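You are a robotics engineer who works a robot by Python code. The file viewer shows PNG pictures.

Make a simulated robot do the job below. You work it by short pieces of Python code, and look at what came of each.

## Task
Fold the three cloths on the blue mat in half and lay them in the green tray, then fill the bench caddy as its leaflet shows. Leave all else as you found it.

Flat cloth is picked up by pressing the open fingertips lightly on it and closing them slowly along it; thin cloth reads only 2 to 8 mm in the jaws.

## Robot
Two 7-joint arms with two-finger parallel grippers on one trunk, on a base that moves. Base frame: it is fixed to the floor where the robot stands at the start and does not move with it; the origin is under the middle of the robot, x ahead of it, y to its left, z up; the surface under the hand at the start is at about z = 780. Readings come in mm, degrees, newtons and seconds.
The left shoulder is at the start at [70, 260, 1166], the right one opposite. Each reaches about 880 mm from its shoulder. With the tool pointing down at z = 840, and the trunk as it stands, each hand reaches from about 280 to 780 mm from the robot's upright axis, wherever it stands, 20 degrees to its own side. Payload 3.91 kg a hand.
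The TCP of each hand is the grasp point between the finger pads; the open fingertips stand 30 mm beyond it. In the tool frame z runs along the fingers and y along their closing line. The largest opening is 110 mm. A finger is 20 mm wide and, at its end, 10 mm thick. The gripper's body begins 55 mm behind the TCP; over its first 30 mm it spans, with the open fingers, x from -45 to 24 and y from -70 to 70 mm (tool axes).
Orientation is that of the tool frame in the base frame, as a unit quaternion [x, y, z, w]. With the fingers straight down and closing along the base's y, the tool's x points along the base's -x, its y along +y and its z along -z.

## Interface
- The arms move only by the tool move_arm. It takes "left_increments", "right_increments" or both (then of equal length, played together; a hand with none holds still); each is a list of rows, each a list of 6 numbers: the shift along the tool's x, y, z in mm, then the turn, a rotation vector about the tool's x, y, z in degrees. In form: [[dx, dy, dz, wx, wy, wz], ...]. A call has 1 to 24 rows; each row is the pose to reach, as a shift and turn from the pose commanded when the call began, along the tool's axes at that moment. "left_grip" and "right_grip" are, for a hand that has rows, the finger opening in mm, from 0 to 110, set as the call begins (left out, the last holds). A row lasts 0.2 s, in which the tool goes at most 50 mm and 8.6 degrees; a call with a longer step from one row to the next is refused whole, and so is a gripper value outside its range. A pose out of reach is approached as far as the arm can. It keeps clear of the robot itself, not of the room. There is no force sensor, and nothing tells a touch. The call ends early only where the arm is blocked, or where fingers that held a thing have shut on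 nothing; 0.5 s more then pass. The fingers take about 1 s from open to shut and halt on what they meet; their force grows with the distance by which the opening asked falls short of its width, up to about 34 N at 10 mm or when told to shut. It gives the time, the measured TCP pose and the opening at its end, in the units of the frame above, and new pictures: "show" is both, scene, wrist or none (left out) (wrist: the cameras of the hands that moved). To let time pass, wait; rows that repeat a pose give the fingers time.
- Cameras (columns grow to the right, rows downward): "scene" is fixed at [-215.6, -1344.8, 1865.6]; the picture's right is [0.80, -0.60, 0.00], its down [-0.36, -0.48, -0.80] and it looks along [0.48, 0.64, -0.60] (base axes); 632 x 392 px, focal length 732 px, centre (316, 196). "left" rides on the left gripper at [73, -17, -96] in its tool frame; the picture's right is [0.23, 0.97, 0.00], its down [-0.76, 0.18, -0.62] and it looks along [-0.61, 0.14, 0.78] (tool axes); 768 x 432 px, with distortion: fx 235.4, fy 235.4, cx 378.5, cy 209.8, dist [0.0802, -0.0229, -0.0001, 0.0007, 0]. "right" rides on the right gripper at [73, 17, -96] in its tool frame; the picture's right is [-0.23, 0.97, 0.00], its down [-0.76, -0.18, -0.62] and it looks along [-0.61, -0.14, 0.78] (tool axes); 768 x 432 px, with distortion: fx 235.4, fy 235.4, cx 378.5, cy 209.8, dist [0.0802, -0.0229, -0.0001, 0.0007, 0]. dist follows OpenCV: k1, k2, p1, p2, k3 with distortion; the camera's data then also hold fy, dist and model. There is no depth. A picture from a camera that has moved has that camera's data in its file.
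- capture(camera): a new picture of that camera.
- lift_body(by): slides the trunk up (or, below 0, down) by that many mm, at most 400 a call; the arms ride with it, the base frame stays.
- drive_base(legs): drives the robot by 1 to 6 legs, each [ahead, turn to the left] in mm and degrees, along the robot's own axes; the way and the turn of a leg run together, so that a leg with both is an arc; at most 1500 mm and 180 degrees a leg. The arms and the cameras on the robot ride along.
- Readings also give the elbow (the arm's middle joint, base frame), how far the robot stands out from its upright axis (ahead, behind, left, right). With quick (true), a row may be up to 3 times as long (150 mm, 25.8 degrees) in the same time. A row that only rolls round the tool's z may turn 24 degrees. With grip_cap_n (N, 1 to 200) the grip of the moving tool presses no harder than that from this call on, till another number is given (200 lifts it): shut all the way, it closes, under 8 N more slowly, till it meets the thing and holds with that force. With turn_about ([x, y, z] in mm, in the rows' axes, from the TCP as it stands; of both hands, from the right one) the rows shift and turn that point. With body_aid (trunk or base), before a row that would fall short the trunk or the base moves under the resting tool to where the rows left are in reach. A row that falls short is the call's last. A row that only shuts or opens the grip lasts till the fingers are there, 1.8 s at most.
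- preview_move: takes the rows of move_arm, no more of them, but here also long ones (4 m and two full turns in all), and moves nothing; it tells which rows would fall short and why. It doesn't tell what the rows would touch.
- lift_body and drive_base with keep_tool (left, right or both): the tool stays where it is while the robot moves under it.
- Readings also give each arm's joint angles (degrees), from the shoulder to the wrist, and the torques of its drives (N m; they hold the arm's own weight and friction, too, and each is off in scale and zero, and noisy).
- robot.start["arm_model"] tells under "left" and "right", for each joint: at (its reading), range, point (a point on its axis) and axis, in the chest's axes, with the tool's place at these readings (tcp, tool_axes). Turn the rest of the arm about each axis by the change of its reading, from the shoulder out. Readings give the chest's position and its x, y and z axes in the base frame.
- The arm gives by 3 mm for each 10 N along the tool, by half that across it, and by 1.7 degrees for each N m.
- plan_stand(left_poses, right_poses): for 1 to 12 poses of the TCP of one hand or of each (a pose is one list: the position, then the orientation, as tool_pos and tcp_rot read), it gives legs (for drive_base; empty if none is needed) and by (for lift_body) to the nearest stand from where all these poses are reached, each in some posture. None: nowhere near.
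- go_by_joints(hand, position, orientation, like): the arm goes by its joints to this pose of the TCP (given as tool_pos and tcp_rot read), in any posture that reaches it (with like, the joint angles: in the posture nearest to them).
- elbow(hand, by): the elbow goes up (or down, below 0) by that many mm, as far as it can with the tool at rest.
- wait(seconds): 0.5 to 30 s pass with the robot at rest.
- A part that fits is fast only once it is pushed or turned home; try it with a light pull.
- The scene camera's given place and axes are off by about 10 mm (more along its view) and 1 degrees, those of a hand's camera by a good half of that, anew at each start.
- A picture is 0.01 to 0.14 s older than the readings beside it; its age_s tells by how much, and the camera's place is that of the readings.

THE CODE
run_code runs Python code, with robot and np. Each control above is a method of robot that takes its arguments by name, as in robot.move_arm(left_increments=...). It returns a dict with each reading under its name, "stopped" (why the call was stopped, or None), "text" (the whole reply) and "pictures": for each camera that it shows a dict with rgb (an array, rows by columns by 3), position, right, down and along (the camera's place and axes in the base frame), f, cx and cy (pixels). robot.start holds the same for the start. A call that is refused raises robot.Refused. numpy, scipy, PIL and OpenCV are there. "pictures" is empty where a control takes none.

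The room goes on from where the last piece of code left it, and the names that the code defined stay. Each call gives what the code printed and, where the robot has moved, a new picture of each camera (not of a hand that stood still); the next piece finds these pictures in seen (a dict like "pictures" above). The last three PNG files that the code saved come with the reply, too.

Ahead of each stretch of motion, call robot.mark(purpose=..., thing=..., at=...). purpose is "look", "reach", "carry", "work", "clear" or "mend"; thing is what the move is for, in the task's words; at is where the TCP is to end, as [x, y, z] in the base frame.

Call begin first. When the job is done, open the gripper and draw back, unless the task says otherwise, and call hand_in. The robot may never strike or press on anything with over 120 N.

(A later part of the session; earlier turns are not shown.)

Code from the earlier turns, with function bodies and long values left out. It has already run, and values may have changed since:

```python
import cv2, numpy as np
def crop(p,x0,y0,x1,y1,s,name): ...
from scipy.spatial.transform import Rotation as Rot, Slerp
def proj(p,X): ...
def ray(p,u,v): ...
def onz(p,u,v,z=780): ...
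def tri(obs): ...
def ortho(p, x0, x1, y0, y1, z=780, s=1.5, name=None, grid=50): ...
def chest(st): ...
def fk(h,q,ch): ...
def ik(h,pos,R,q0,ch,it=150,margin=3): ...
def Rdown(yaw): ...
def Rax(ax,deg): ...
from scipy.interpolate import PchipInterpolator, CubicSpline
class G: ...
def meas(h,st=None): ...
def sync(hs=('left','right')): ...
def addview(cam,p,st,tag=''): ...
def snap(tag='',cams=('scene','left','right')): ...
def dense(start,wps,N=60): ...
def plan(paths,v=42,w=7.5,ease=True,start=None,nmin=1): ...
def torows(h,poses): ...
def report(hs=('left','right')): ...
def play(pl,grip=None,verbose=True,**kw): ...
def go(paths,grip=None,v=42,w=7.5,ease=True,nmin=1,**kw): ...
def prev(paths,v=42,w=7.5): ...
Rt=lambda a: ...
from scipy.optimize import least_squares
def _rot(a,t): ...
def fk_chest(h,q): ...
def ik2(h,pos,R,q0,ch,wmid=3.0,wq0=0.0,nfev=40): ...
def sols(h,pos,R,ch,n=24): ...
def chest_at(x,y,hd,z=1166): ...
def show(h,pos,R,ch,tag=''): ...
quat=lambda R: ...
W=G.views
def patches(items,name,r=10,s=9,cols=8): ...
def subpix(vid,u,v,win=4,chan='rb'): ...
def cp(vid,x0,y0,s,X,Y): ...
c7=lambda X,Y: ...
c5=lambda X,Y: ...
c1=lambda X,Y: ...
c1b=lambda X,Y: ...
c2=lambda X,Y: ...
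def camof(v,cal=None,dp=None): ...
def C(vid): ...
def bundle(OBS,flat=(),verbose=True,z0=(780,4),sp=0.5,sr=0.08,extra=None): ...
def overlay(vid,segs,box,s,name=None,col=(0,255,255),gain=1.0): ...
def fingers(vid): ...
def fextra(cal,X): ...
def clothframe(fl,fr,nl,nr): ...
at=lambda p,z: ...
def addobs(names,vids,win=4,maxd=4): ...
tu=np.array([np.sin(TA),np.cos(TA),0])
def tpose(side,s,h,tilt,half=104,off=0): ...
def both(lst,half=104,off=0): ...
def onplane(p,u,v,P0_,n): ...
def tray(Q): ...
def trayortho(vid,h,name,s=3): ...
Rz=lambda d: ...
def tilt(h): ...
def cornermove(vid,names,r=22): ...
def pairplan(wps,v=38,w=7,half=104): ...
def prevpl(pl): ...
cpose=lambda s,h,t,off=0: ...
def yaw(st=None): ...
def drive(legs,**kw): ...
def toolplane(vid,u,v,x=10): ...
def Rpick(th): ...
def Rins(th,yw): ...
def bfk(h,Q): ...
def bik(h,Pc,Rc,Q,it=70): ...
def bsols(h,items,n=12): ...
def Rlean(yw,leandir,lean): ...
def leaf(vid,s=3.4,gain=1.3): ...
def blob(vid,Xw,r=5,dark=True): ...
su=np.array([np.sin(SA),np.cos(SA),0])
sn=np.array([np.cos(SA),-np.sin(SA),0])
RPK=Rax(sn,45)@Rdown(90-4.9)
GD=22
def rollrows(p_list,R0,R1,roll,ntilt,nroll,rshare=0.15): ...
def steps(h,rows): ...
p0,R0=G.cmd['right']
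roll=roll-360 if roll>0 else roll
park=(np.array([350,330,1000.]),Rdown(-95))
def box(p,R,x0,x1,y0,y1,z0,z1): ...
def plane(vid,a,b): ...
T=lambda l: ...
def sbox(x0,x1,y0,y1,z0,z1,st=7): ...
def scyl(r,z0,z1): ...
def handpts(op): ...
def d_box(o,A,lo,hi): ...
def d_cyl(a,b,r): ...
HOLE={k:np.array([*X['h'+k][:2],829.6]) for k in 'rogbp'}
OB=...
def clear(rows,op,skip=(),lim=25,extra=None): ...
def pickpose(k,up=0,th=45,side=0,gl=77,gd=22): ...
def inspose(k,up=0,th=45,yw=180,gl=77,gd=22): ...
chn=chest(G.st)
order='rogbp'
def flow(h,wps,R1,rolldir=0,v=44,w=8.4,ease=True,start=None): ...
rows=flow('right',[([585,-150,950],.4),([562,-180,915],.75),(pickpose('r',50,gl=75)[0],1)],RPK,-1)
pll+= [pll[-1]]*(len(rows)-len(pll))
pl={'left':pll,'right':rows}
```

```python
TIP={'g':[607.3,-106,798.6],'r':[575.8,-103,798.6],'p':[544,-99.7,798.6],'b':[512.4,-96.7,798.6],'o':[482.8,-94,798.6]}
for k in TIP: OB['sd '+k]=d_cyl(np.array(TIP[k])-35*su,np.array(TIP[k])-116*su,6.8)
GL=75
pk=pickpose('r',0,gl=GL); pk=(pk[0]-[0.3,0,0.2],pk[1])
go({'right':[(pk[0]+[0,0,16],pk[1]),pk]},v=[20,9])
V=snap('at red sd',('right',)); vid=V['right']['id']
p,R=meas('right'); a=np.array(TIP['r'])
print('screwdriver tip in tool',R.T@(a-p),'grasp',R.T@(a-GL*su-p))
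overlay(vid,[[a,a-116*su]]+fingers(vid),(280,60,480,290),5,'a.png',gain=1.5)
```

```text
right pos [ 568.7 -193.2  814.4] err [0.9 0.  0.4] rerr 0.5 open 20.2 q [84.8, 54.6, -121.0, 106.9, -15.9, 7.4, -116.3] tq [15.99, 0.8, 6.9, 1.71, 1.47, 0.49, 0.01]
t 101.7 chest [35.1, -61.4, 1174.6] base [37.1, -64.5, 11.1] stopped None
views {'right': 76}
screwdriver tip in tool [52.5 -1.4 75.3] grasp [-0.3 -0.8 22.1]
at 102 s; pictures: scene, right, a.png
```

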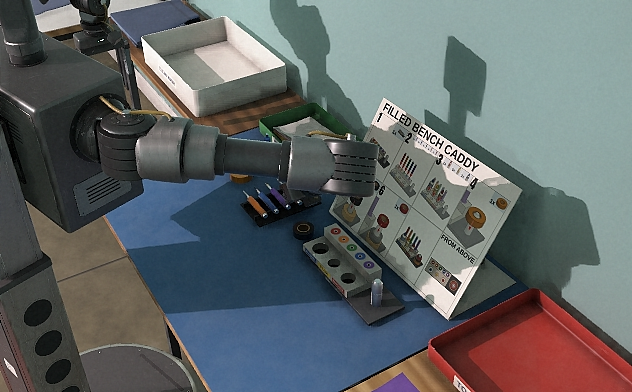

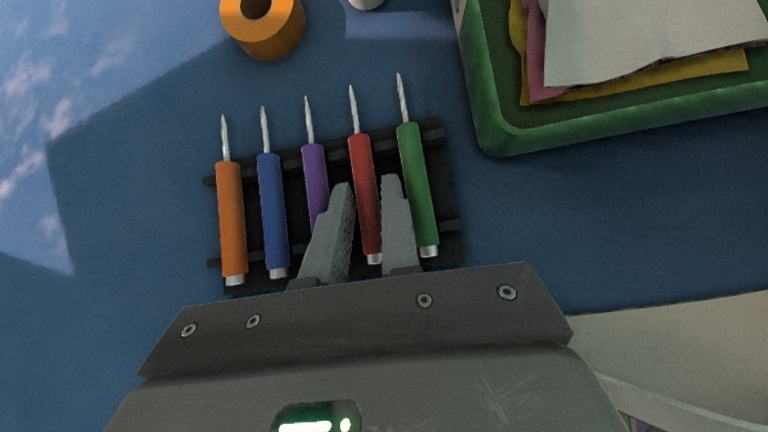

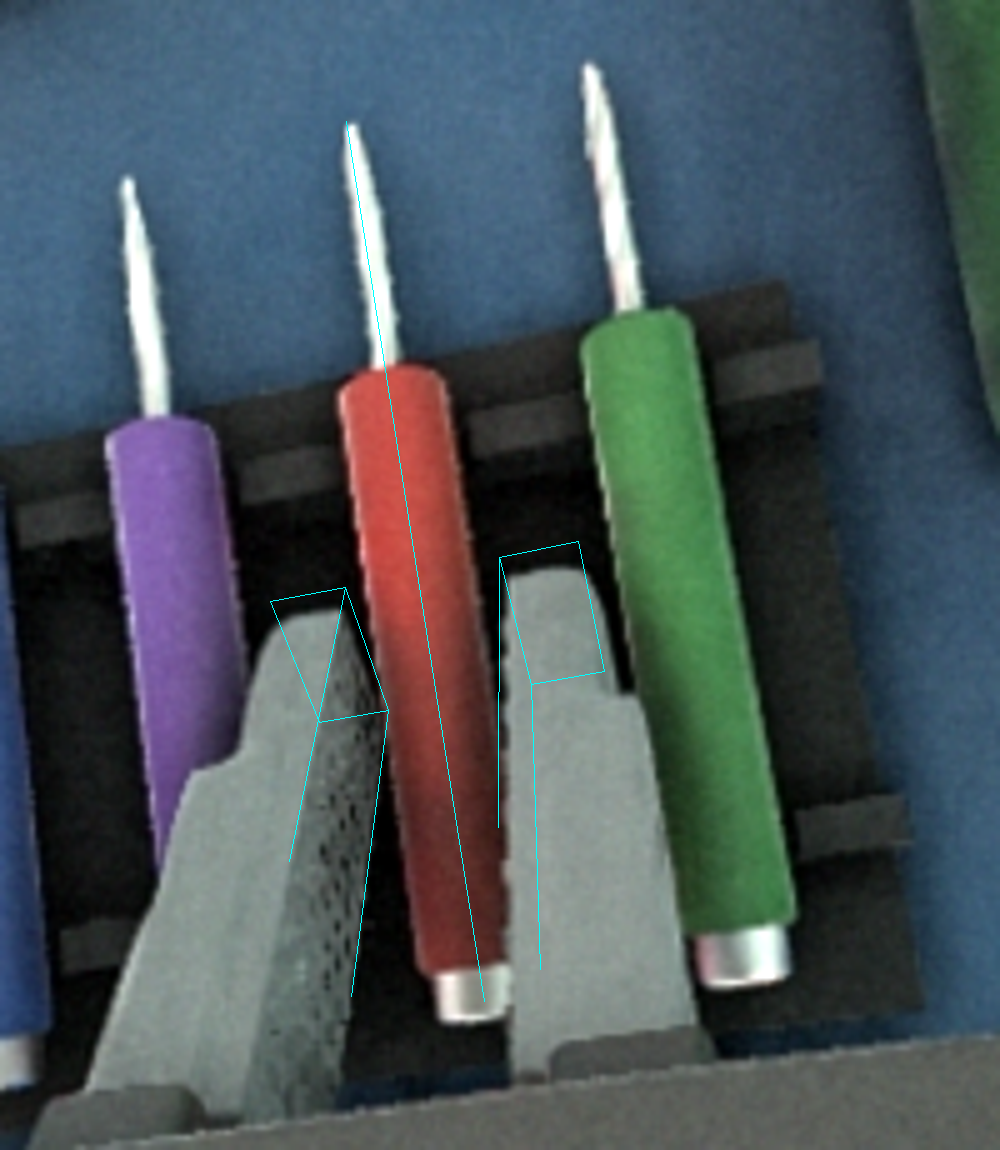

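```python
play({'right':[G.cmd['right']]},grip={'right':0},grip_cap_n=22)
V=snap('grip red sd',('right',)); GRIP={'r':V['right']['id']}
def sdload(th=45,gl=75,gd=22):
    d=np.array([np.cos(np.radians(th)),0,np.sin(np.radians(th))]); g=np.array([0,0,gd])
    return np.array([g+d*t for t in np.linspace(gl-116,gl,20)])
hov=inspose('r',45,45,165,GL); p0=G.cmd['right'][0]
rows=flow('right',[(p0+[0,0,40],0,22),(p0+[-25,-50,100],.3),(hov[0]+[-20,40,45],.8),(hov[0]+[0,0,22],1,30),(hov[0],1,14)],hov[1],+1)
print(len(rows),steps('right',rows)); print(clear(rows[1:],13,skip=('sd r',),lim=40,extra=sdload())); prevpl({'right':rows})
```

```text
right pos [ 568.2 -192.7  814.3] err [0.4 0.5 0.3] rerr 0.5 open 12.8 q [84.8, 54.6, -121.0, 107.0, -15.9, 7.2, -116.3] tq [16.15, -0.45, 6.78, 0.89, 1.38, 0.56, 0.0]
t 102.5 chest [35.0, -61.4, 1174.6] base [37.1, -64.5, 11.1] stopped None
views {'right': 77}
27 [(14, 0.0), (22, 0.0), (14, 6.9), (12, 8.4), (12, 8.4), (13, 8.4), (13, 8.4), (13, 8.4), (12, 8.4), (11, 8.4), (12, 8.4), (12, 8.4), (13, 8.4), (13, 8.4), (12, 8.4), (12, 8.4), (12, 8.4), (11, 8.4), (10, 8.4), (10, 8.4), (10, 8.4), (13, 8.4), (14, 8.4), (12, 8.4), (9, 8.2), (14, 0.0), (8, 0.0)]
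load/caddy hi 10.0@25, fing/sd p 21.0@0, fing/sd g 21.1@0, load/caddy lo 31.0@25, body/leaflet 31.8@0, fing/rack 37.9@0
27 rows: right hand would fall short: row 21, 22, 23, 24 (row 21: joint 7 at its end (1 is at the shoulder); short by 10.0 mm and 130.0 degrees; another posture of the arm reaches the last pose; with body_aid the robot looks for a place from which the rows are in reach)
at 103 s; pictures: scene, right
```

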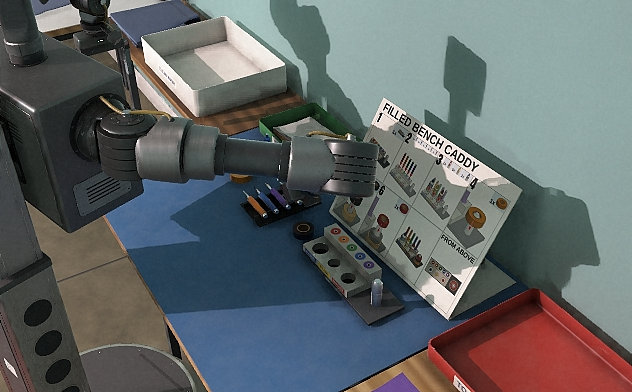

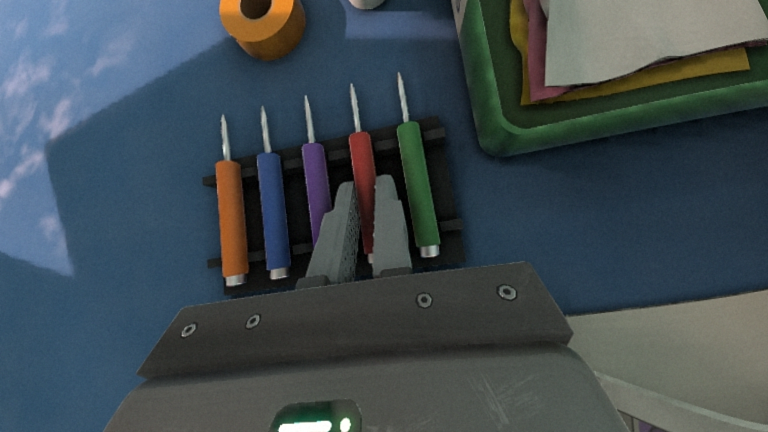

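```python
def torows(h,poses):
    p0,R0=G.cmd[h]; out=[]; last=np.zeros(3)
    for p,R in poses:
        rv=np.degrees(Rot.from_matrix(R0.T@R).as_rotvec()); n=np.linalg.norm(rv)
        if n>90:
            alt=rv*(n-360)/n
            if np.linalg.norm(alt-last)<np.linalg.norm(rv-last): rv=alt
        last=rv; out.append([float(x) for x in np.r_[R0.T@(p-p0),rv]])
    return out
YWI=172
hov=inspose('r',47,45,YWI,GL)
rows=flow('right',[(p0+[0,0,18],0,22),(p0+[-25,-50,100],.33),(hov[0]+[-12,25,38],.8),(hov[0],1)],hov[1],+1,w=8.45)
print(len(rows),steps('right',rows)); print(clear(rows[1:],13,skip=('sd r',),lim=40,extra=sdload()))
rr=np.array(torows('right',rows)); print(np.linalg.norm(np.diff(rr[:,3:],axis=0),axis=1).max())
if prevpl({'right':rows}):
    robot.mark(purpose='carry',thing='red screwdriver',at=[float(x) for x in inspose('r',0,45,YWI,GL)[0]])
    play({'right':rows})
    V=snap('red sd over hole',('scene','right')); vid=V['right']['id']
    p,R=meas('right'); tipT=np.array([GL*.7071,0,GD+GL*.7071]); tip=p+R@tipT
    print('tip',tip,'hole',HOLE['r'])
    overlay(vid,[[tip,p+R@np.array([0,0,GD])],[HOLE['r']],[HOLE['o']],[HOLE['g']],[at(tip,829.6)]],(290,30,450,200),7,'a.png',gain=1.2)
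```

```text
24 [(14, 0.0), (17, 6.8), (15, 8.3), (14, 8.3), (14, 8.3), (14, 8.3), (14, 8.3), (13, 8.3), (12, 8.3), (13, 8.3), (14, 8.3), (15, 8.3), (16, 8.3), (16, 8.3), (15, 8.3), (14, 8.3), (13, 8.3), (11, 8.3), (9, 8.3), (7, 8.3), (10, 8.3), (12, 8.3), (13, 8.3), (8, 4.6)]
load/caddy hi 12.0@22, fing/sd p 16.6@0, fing/sd g 17.0@0, fing/rack 31.0@0, body/leaflet 32.6@0, load/caddy lo 33.0@22, load/sd p 34.4@0, fing/mat 35.0@0, load/sd g 35.1@0
8.319654817950182
24 rows: every row is in reach
right pos [ 542.4 -396.4  932.1] err [-1.2 -0.  -0.1] rerr 0.5 open 12.9 q [97.3, 87.6, -107.5, 111.8, -44.3, 25.2, 55.2] tq [8.48, -3.8, 7.75, 0.15, 1.25, 0.52, 0.16]
t 107.7 chest [35.1, -61.6, 1172.7] base [37.1, -64.5, 11.1] stopped None
views {'scene': 78, 'right': 79}
tip [ 546.5 -381.   841.6] hole [ 547.1 -381.2  829.6]
at 108 s; pictures: scene, right, a.png
```

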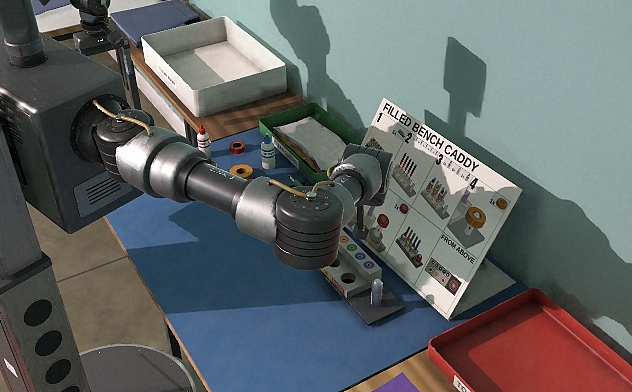

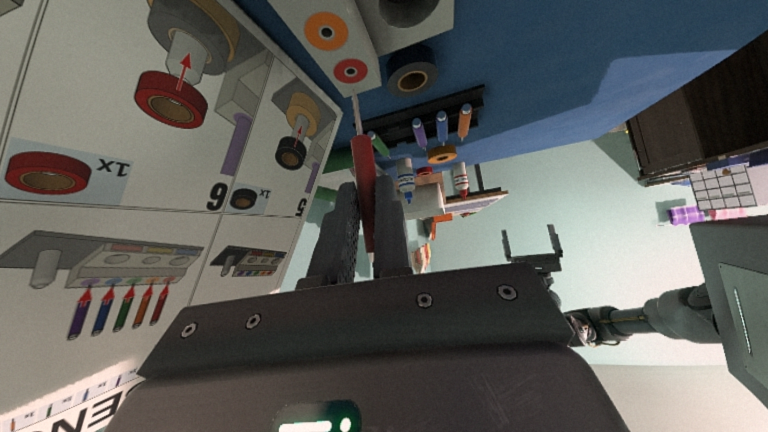

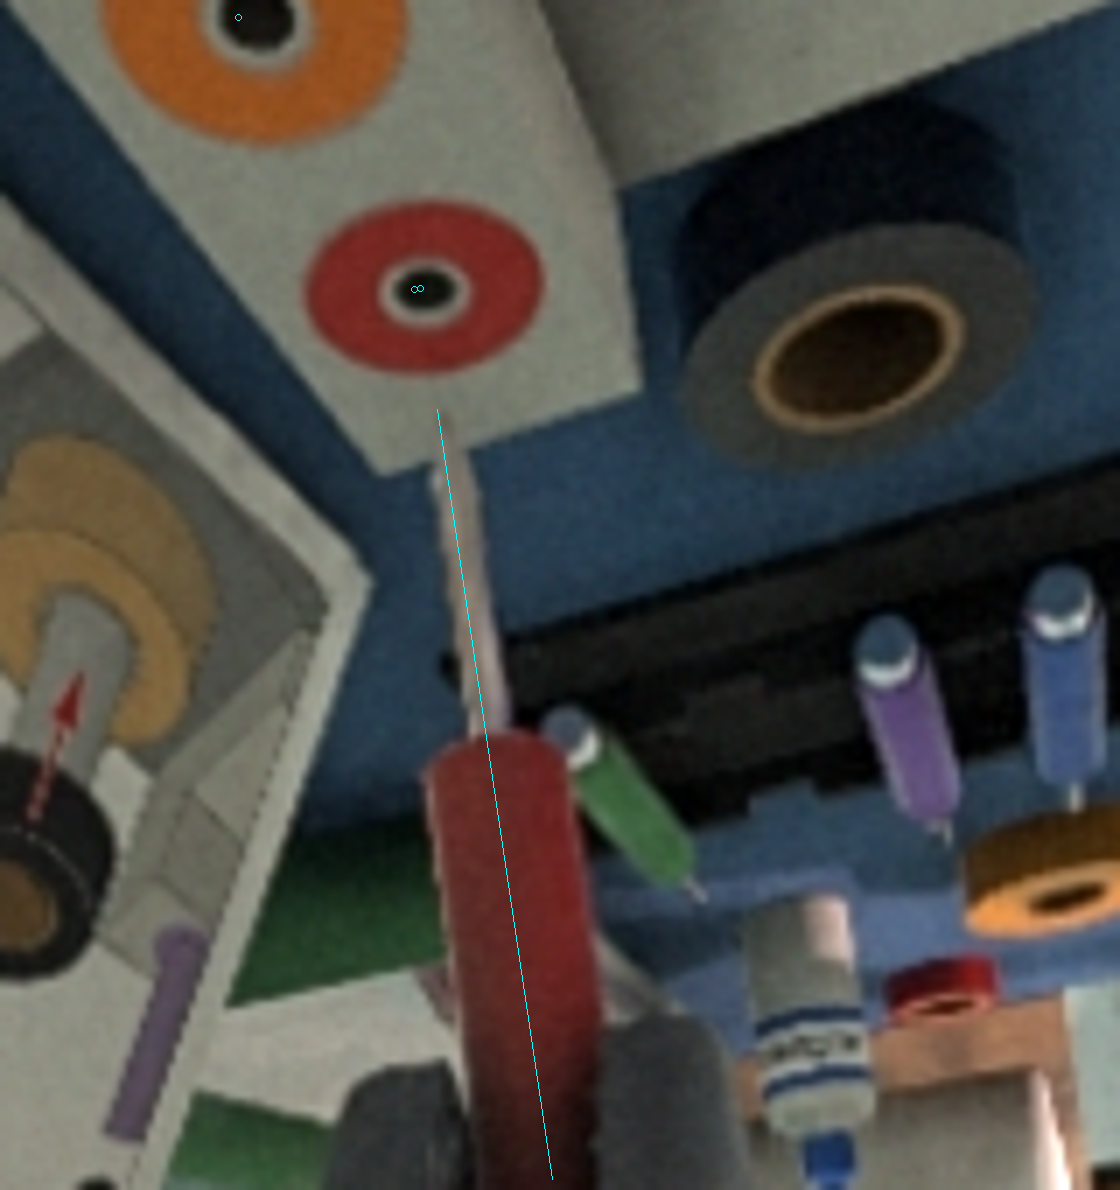

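```python
p0,R0=G.cmd['right']
go({'right':[(p0-[0,0,20],R0),(p0-[0,0,45],R0)]},v=[7,10])
V=snap('red sd in',('right',)); vid=V['right']['id']
p,R=meas('right'); tip=p+R@tipT
overlay(vid,[[tip,p+R@np.array([0,0,GD])],[HOLE['r']],[HOLE['o']],[HOLE['g']]],(290,30,450,200),7,'a.png',gain=1.2)
```

```text
right pos [ 542.8 -395.   895.9] err [-0.8  1.4  8.7] rerr 1.7 open 13.4 q [91.2, 86.1, -110.3, 109.1, -36.2, 24.8, 52.0] tq [1.29, -0.88, 0.13, -0.96, -1.8, -1.68, -0.05]
t 109.6 chest [33.0, -60.2, 1172.8] base [37.1, -64.5, 11.1] stopped None
views {'right': 80}
at 110 s; pictures: scene, right, a.png
```

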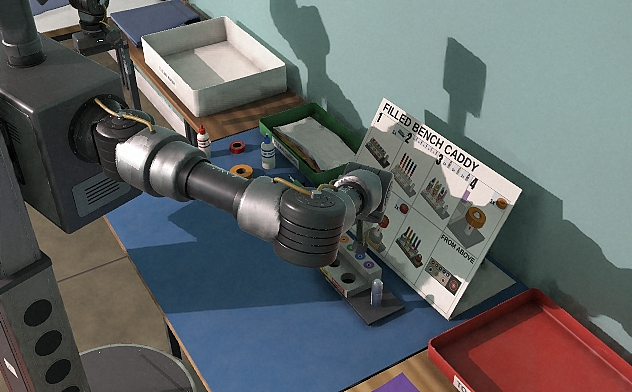

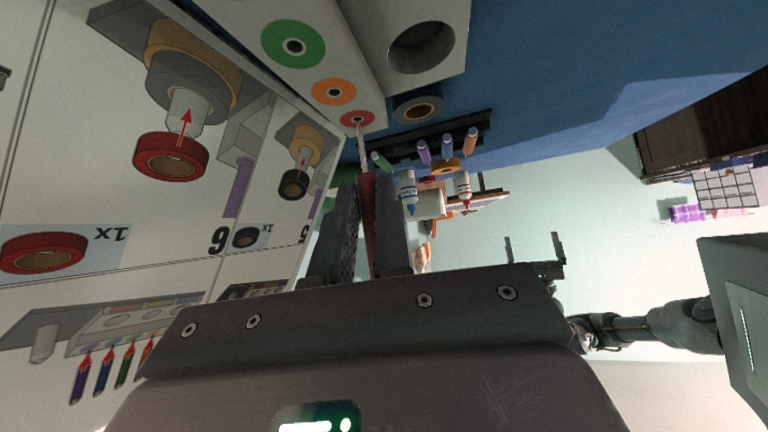

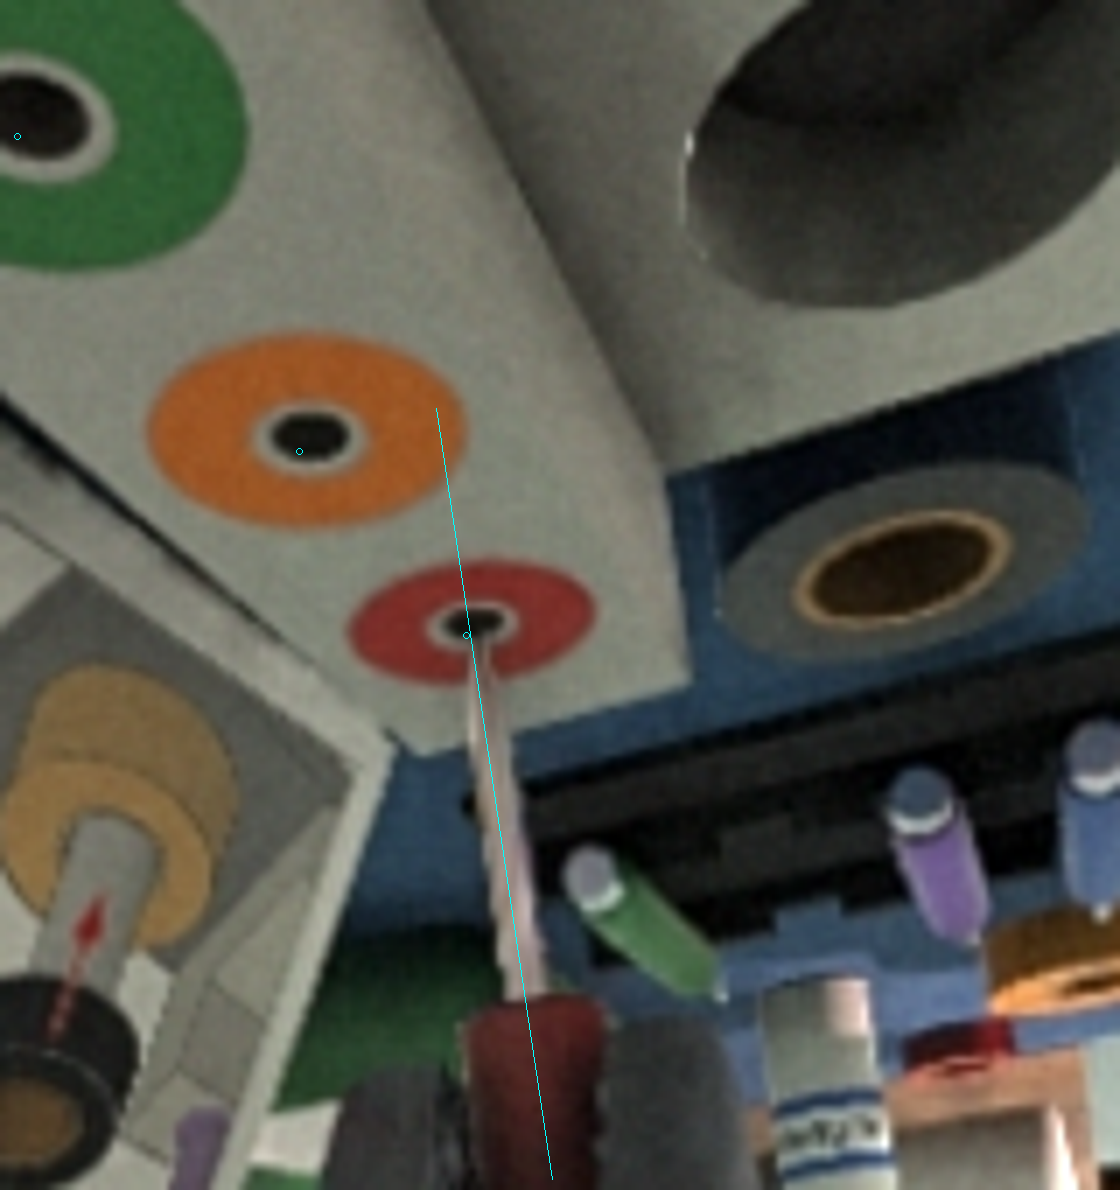

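```python
crop(W[80],335,102,385,142,22,'a.png')
crop(W[79],330,55,380,145,13,'b.png')
it=[('tr',75,366.5,122.5),('tr',76,350,84.5),('tr',77,352.5,83),('tr',73,485,113),('tr',70,606,215),('tr',7,154.2,171.7),('tg',75,401.5,114),('tg',76,397.5,72.5),('tg',73,448.5,119.5),('tg',70,520.5,211),('tp',75,331,130),('tp',76,305.5,95.5),('tp',73,524,110),('tp',70,712,220),('tb',75,297.5,137.5),('tb',76,262,106),('tb',73,568,103.5),('to',75,267,143.5),('to',76,222.5,114.5),('to',73,615.5,96.5)]
patches(it,'c.png',r=7,s=13,cols=7)
```

```text
at 110 s; pictures: a.png, b.png, c.png
```

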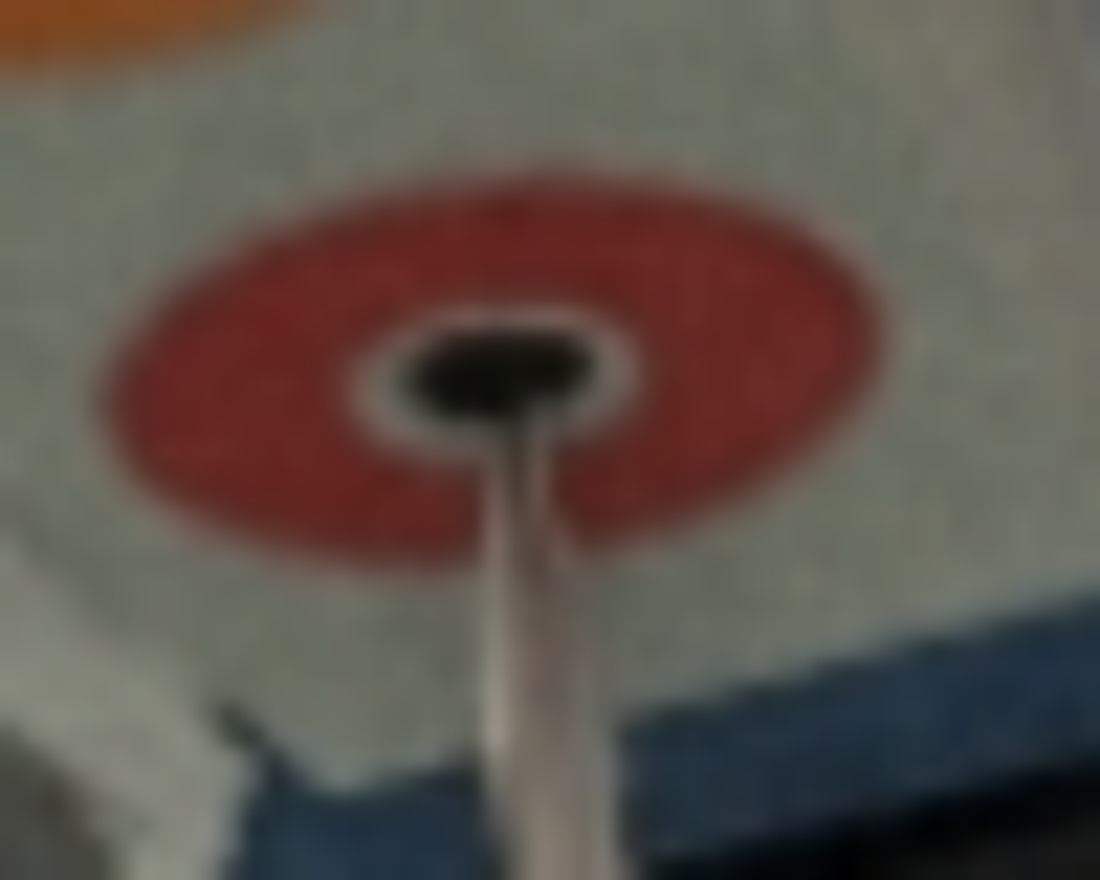

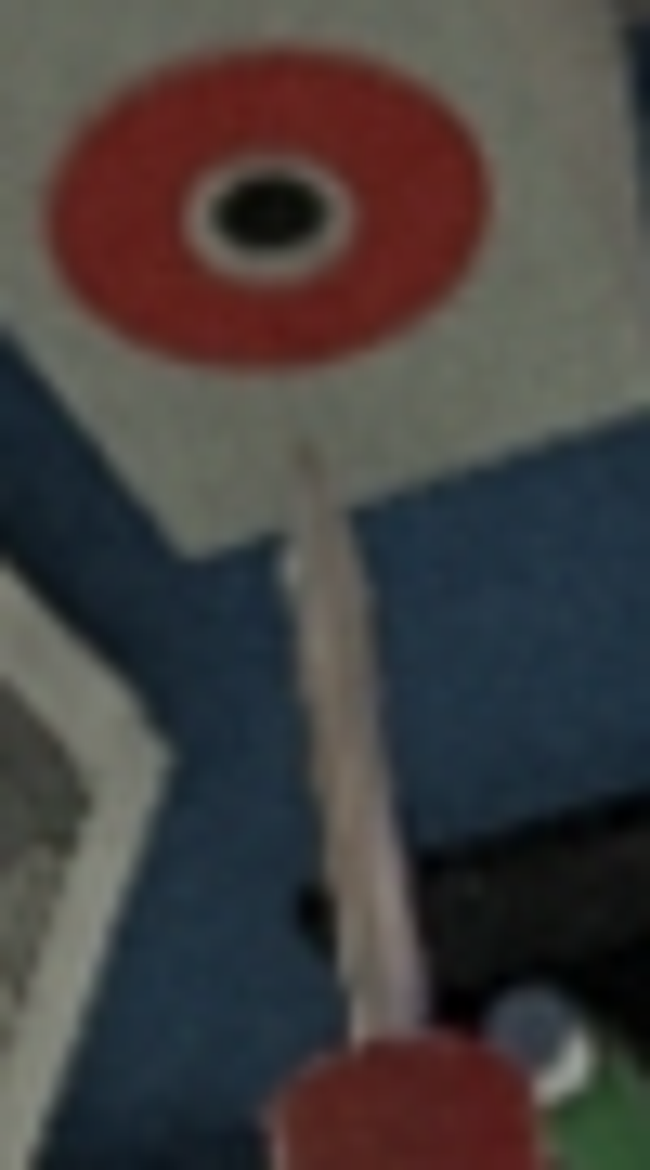

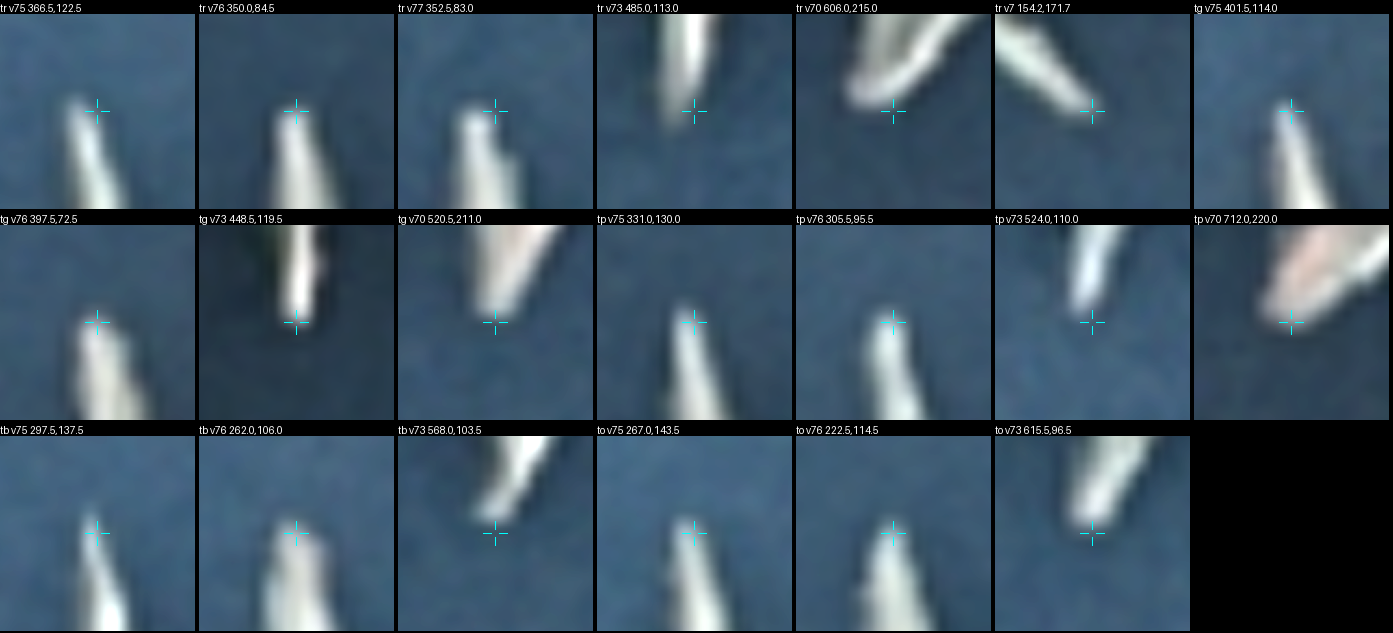

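```python
robot.mark(purpose='mend',thing='red screwdriver',at=[float(x) for x in G.cmd['right'][0]+[0,0,12]])
p0,R0=G.cmd['right']; go({'right':[(p0+[0,-0.8,11.5],R0)]},v=6,ease=False)
V=snap('red sd eased',('right',)); vid=V['right']['id']
COL={'r':(150,40,40),'o':(200,110,40),'g':(50,120,55),'b':(45,75,150),'p':(100,55,140)}
def ringfit(vid,k,z=830.0,dbg=False):
    """centre of the coloured ring's outer circle, in the plane z, from edges of a rectified patch"""
    c=HOLE[k]; s=8; im=ortho(C(vid),c[0]-16,c[0]+16,c[1]-16,c[1]+16,z=z,s=s).astype(np.float32)
    sat=(im.max(2)-im.min(2))/(im.max(2)+10); sat=cv2.GaussianBlur(sat,(0,0),1.5); cx,cy=128.,128.
    for itn in range(3):
        pts=[]
        for a in np.linspace(0,2*np.pi,72,endpoint=False):
            r=np.arange(7.5,14.5,0.125)*s; xs=(cx+r*np.cos(a)).astype(np.float32); ys=(cy+r*np.sin(a)).astype(np.float32)
            pr_=cv2.remap(sat,xs[None],ys[None],cv2.INTER_LINEAR)[0]; col=cv2.remap(im,xs[None],ys[None],cv2.INTER_LINEAR)[0]
            a0,a1=col[:8].mean(0),col[-6:].mean(0)
            if pr_[:8].mean()-pr_[-6:].mean()<0.2 or a1.mean()<35: continue
            t=(col-a1)@(a0-a1)/((a0-a1)@(a0-a1)); j=np.argmax(t<0.5)
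            if j>0: rr=r[j-1]+(t[j-1]-.5)/(t[j-1]-t[j]); pts.append((cx+rr*np.cos(a),cy+rr*np.sin(a)))
        if len(pts)<25: return None
        pts=np.array(pts); so=least_squares(lambda x:np.hypot(pts[:,0]-x[0],pts[:,1]-x[1])-x[2],[cx,cy,90],loss='cauchy',f_scale=1.5); cx,cy=so.x[:2]
    return np.array([c[0]+16-cy/s,c[1]+16-cx/s,z]),so.x[2]/s,len(pts)
np.set_printoptions(precision=2)
for v_ in (2,34,43,63,79,80,vid):
    for k in 'rogbp':
        o=ringfit(v_,k)
        if o: print(v_,k,o[0]-at(HOLE[k],830),'r %.2f'%o[1],o[2])
crop(W[vid],335,95,385,180,13,'a.png')
```

```text
right pos [ 542.4 -396.5  898.9] err [-1.2  0.7  0.2] rerr 0.6 open 12.9 q [92.0, 86.3, -109.4, 109.9, -38.6, 24.0, 52.8] tq [9.52, -1.99, 7.7, 1.15, 1.31, 0.64, 0.01]
t 110.5 chest [34.8, -61.3, 1172.6] base [37.1, -64.5, 11.1] stopped None
views {'right': 81}
2 o [-1.04 -0.4   0.  ] r 11.29 72
2 g [-1.1 -0.3  0. ] r 11.24 72
2 b [-1.09 -0.45  0.  ] r 11.22 72
2 p [-0.89 -0.3   0.  ] r 11.19 72
34 r [-1.32 -0.14  0.  ] r 11.18 72
34 o [-1.45  0.27  0.  ] r 11.28 72
34 g [-1.51  0.08  0.  ] r 11.26 72
34 b [-1.6  -0.53  0.  ] r 11.52 33
43 r [-0.76  0.    0.  ] r 11.12 72
43 o [-0.94  0.37  0.  ] r 11.25 72
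43 g [-0.88  0.26  0.  ] r 11.21 72
43 b [-0.86  0.05  0.  ] r 11.08 72
43 p [-0.68  0.22  0.  ] r 11.20 72
63 r [-0.63 -0.13  0.  ] r 11.11 72
63 o [-0.62  0.17  0.  ] r 11.29 72
63 g [-0.76  0.02  0.  ] r 11.25 72
63 b [-0.69 -0.07  0.  ] r 11.23 72
63 p [-0.48  0.02  0.  ] r 11.27 72
79 r [-0.82  0.55  0.  ] r 11.37 72
79 o [-1.24  0.66  0.  ] r 11.42 72
80 r [-1.56 -1.79  0.  ] r 11.19 70
80 o [-1.62 -1.21  0.  ] r 11.28 72
80 g [-1.65 -0.77  0.  ] r 11.29 72
81 r [-0.33  2.02  0.  ] r 11.43 70
81 o [-0.46  1.95  0.  ] r 11.52 72
81 g [-0.55  1.73  0.  ] r 11.55 72
at 111 s; pictures: scene, right, a.png
```

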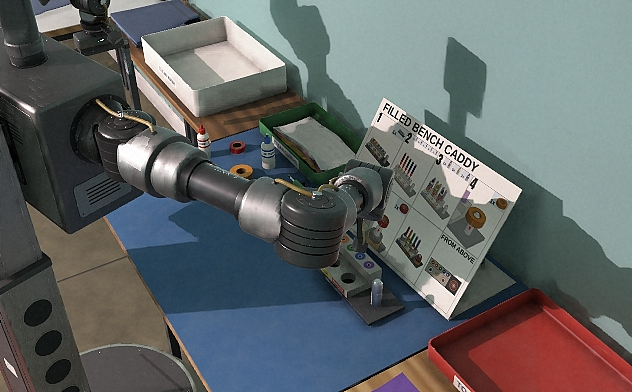

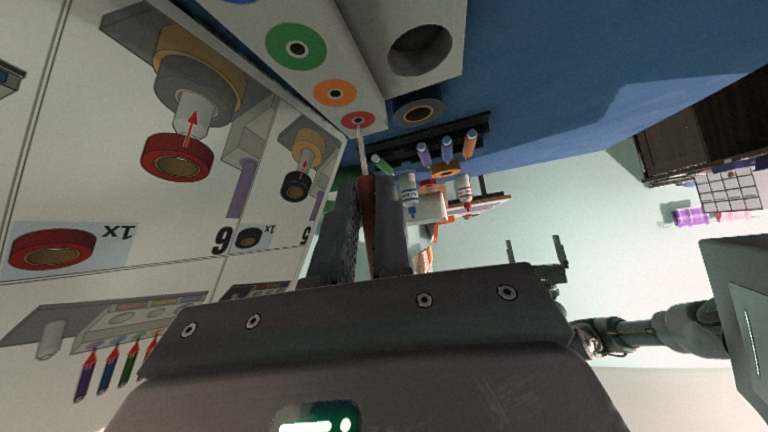

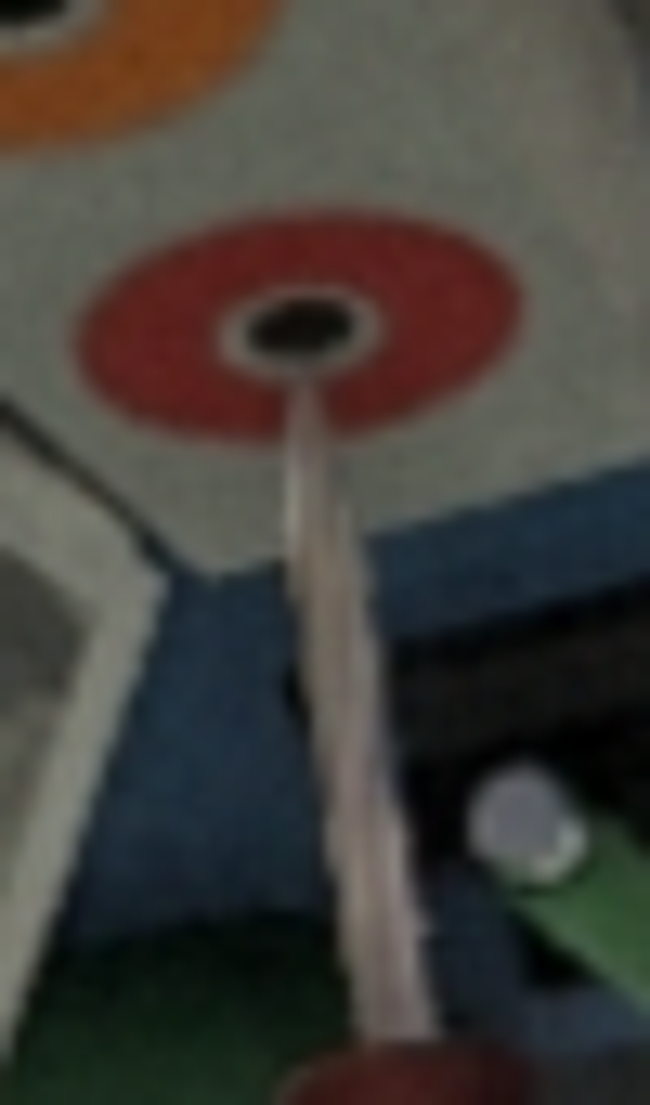

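```python
cpos=C(81)['position']; dh=cpos-HOLE['r']; dh[2]=0; dh/=np.linalg.norm(dh); print(cpos,dh)
p0,R0=G.cmd['right']; p1=p0+2.3*dh
play({'right':[(p0+1.5*dh+[0,0,1],R0),(p1+[0,0,0.5],R0),(p1-[0,0,2],R0),(p1-[0,0,4.5],R0),(p1-[0,0,7],R0)]})
V=snap('red sd retry',('right',)); vid=V['right']['id']
crop(W[vid],335,100,385,185,13,'a.png')
for k in 'rog': print(k,ringfit(vid,k))
```

```text
[ 486.37 -517.66  909.45] [-0.41 -0.91  0.  ]
right pos [ 541.3 -398.9  892. ] err [-1.36  0.36  0.34] rerr 0.5 open 12.9 q [91.0, 86.2, -109.8, 109.4, -37.6, 24.1, 52.0] tq [8.56, -1.31, 7.62, 0.37, 1.35, 0.59, 0.03]
t 111.8 chest [35.0, -61.6, 1172.7] base [37.1, -64.5, 11.1] stopped None
views {'right': 82}
r (array([ 546.09, -382.11,  830.  ]), np.float64(11.296675822804685), 66)
o (array([ 543.13, -413.55,  830.  ]), np.float64(11.326800073934988), 72)
g (array([ 540.17, -445.02,  830.  ]), np.float64(11.334221809397887), 72)
at 112 s; pictures: scene, right, a.png
```

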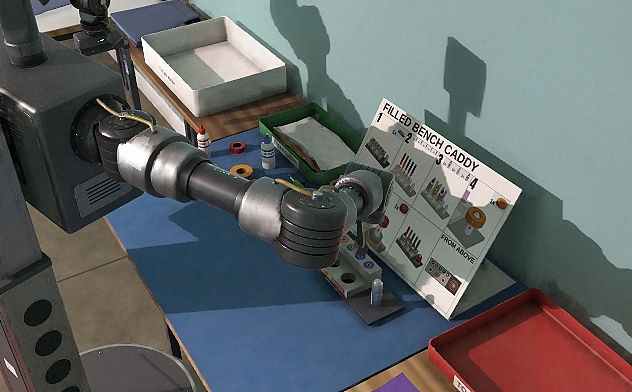

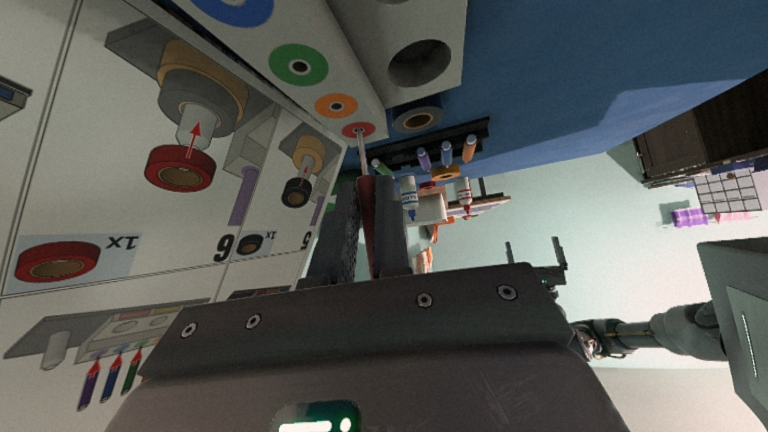

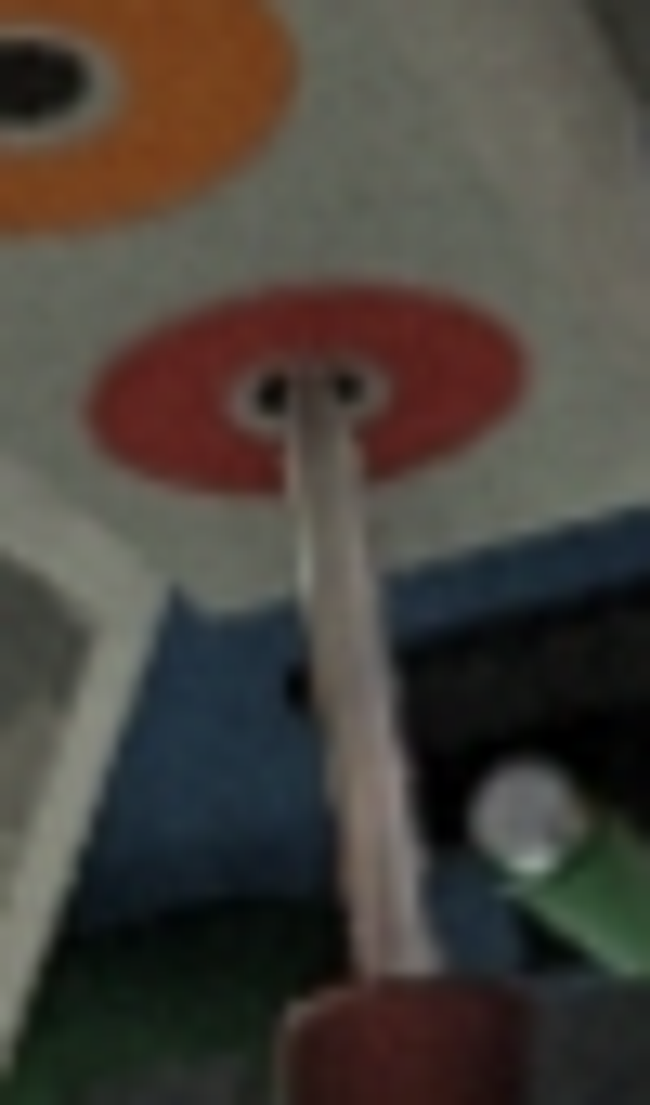

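```python
robot.mark(purpose='carry',thing='red screwdriver',at=[float(x) for x in G.cmd['right'][0]-[0,0,28]])
p0,R0=G.cmd['right']; go({'right':[(p0-[0,0,28],R0)]},v=8)
V=snap('red sd down',('right',)); vid=V['right']['id']
crop(W[vid],310,120,410,220,10,'a.png')
```

```text
right pos [ 542.1 -398.9  863.9] err [-0.56  0.36  0.24] rerr 0.6 open 12.9 q [86.9, 84.5, -111.6, 107.2, -32.6, 23.5, 50.3] tq [8.5, -0.12, 7.23, 0.27, 1.26, 0.69, -0.04]
t 113.2 chest [35.0, -61.5, 1172.7] base [37.1, -64.5, 11.1] stopped None
views {'right': 83}
at 113 s; pictures: scene, right, a.png
```

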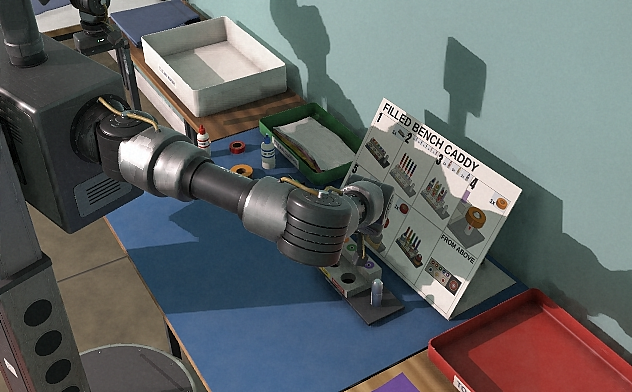

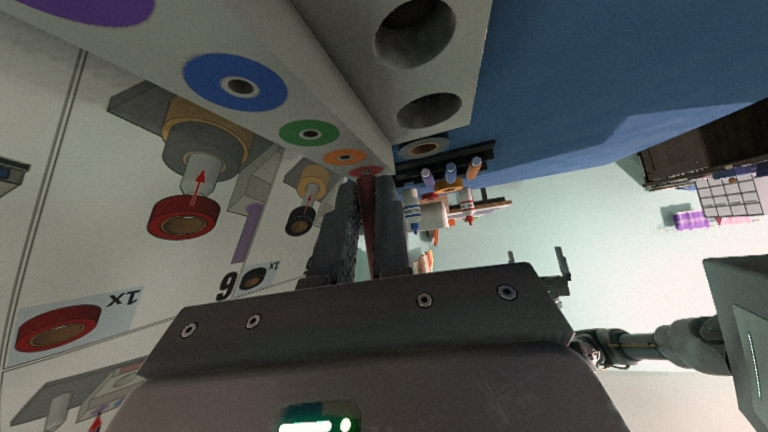

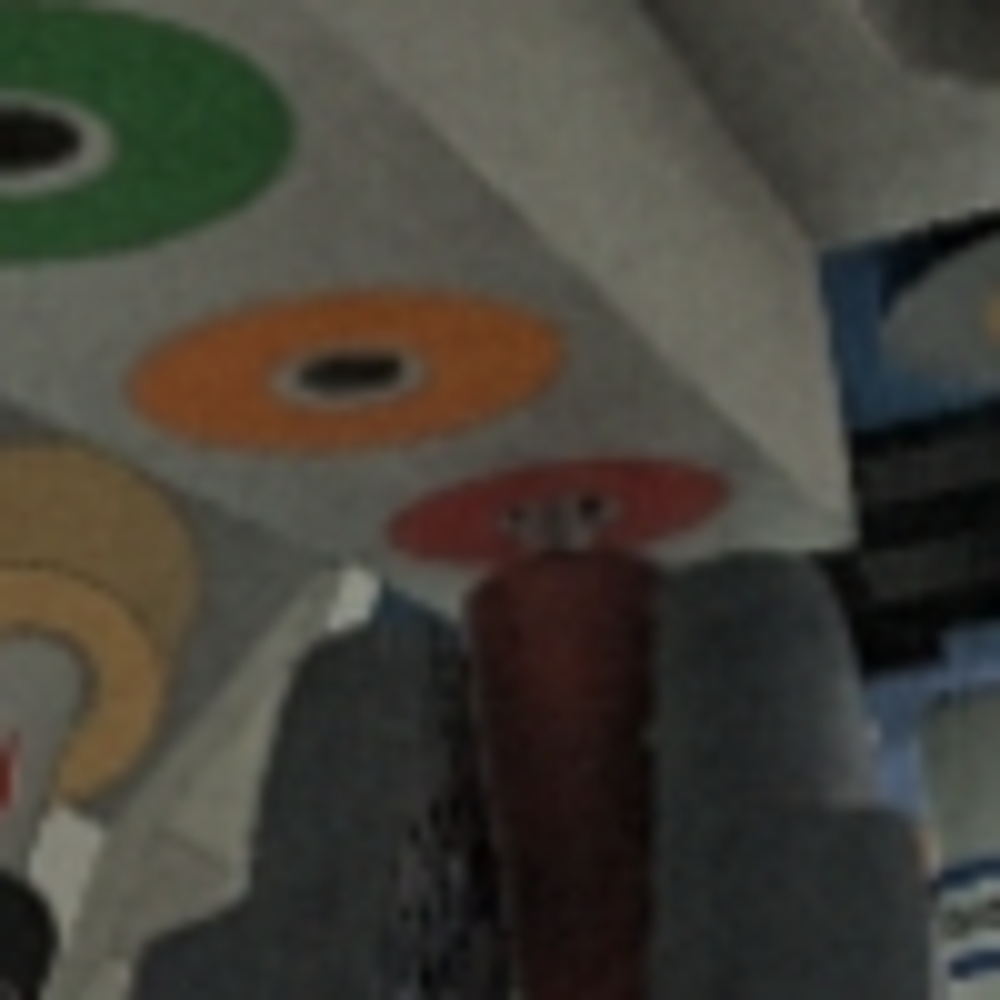

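```python
p0,R0=G.cmd['right']
play({'right':[(p0-[0,0,2.5],R0)]},verbose=False)
robot.mark(purpose='clear',thing='red screwdriver',at=[float(x) for x in p0-45*R0[:,2]])
play({'right':[G.cmd['right']]},grip={'right':22},verbose=False)
del OB['sd r']; OB['in r']=d_cyl(HOLE['r'],HOLE['r']+[0,0,81],6.8)
p0,R0=G.cmd['right']; back=p0-48*R0[:,2]
go({'right':[(back,R0)]},v=22)
V=snap('red sd released',('scene','right')); vid=V['right']['id']
overlay(vid,[[HOLE['r'],HOLE['r']+[0,0,81]]],(280,80,480,280),5,'a.png',gain=1.5)
nx=pickpose('o',42,gl=GL)
rows=flow('right',[(back+[-22,8,55],.15),(np.array([482,-320,950]),.5),(nx[0]+[0,-30,55],.85),(nx[0],1)],nx[1],-1,w=8.45)
print(len(rows),steps('right',rows)); print(clear(rows,22,lim=45)); prevpl({'right':rows})
```

```text
right pos [ 533.8 -432.6  895.3] err [-1.28 -0.26  0.2 ] rerr 0.6 open 21.9 q [90.3, 89.4, -107.6, 106.6, -41.3, 28.2, 47.4] tq [8.37, -0.84, 7.72, 0.12, 1.04, 0.74, -0.03]
t 116.0 chest [35.0, -61.5, 1172.7] base [37.1, -64.5, 11.1] stopped None
views {'scene': 84, 'right': 85}
23 [(15, 5.4), (23, 8.4), (17, 8.4), (8, 8.4), (9, 8.4), (12, 8.4), (15, 8.4), (16, 8.4), (17, 8.4), (17, 8.4), (16, 8.4), (14, 8.4), (14, 8.4), (15, 8.4), (15, 8.4), (15, 8.4), (15, 8.4), (15, 8.4), (14, 8.4), (15, 8.4), (19, 8.4), (21, 8.4), (12, 4.6)]
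fing/in r 17.6@1, fing/sd b 23.7@22, fing/sd o 24.5@22, fing/sd p 43.1@22, fing/rack 43.9@22
23 rows: every row is in reach
at 116 s; pictures: scene, right, a.png
```

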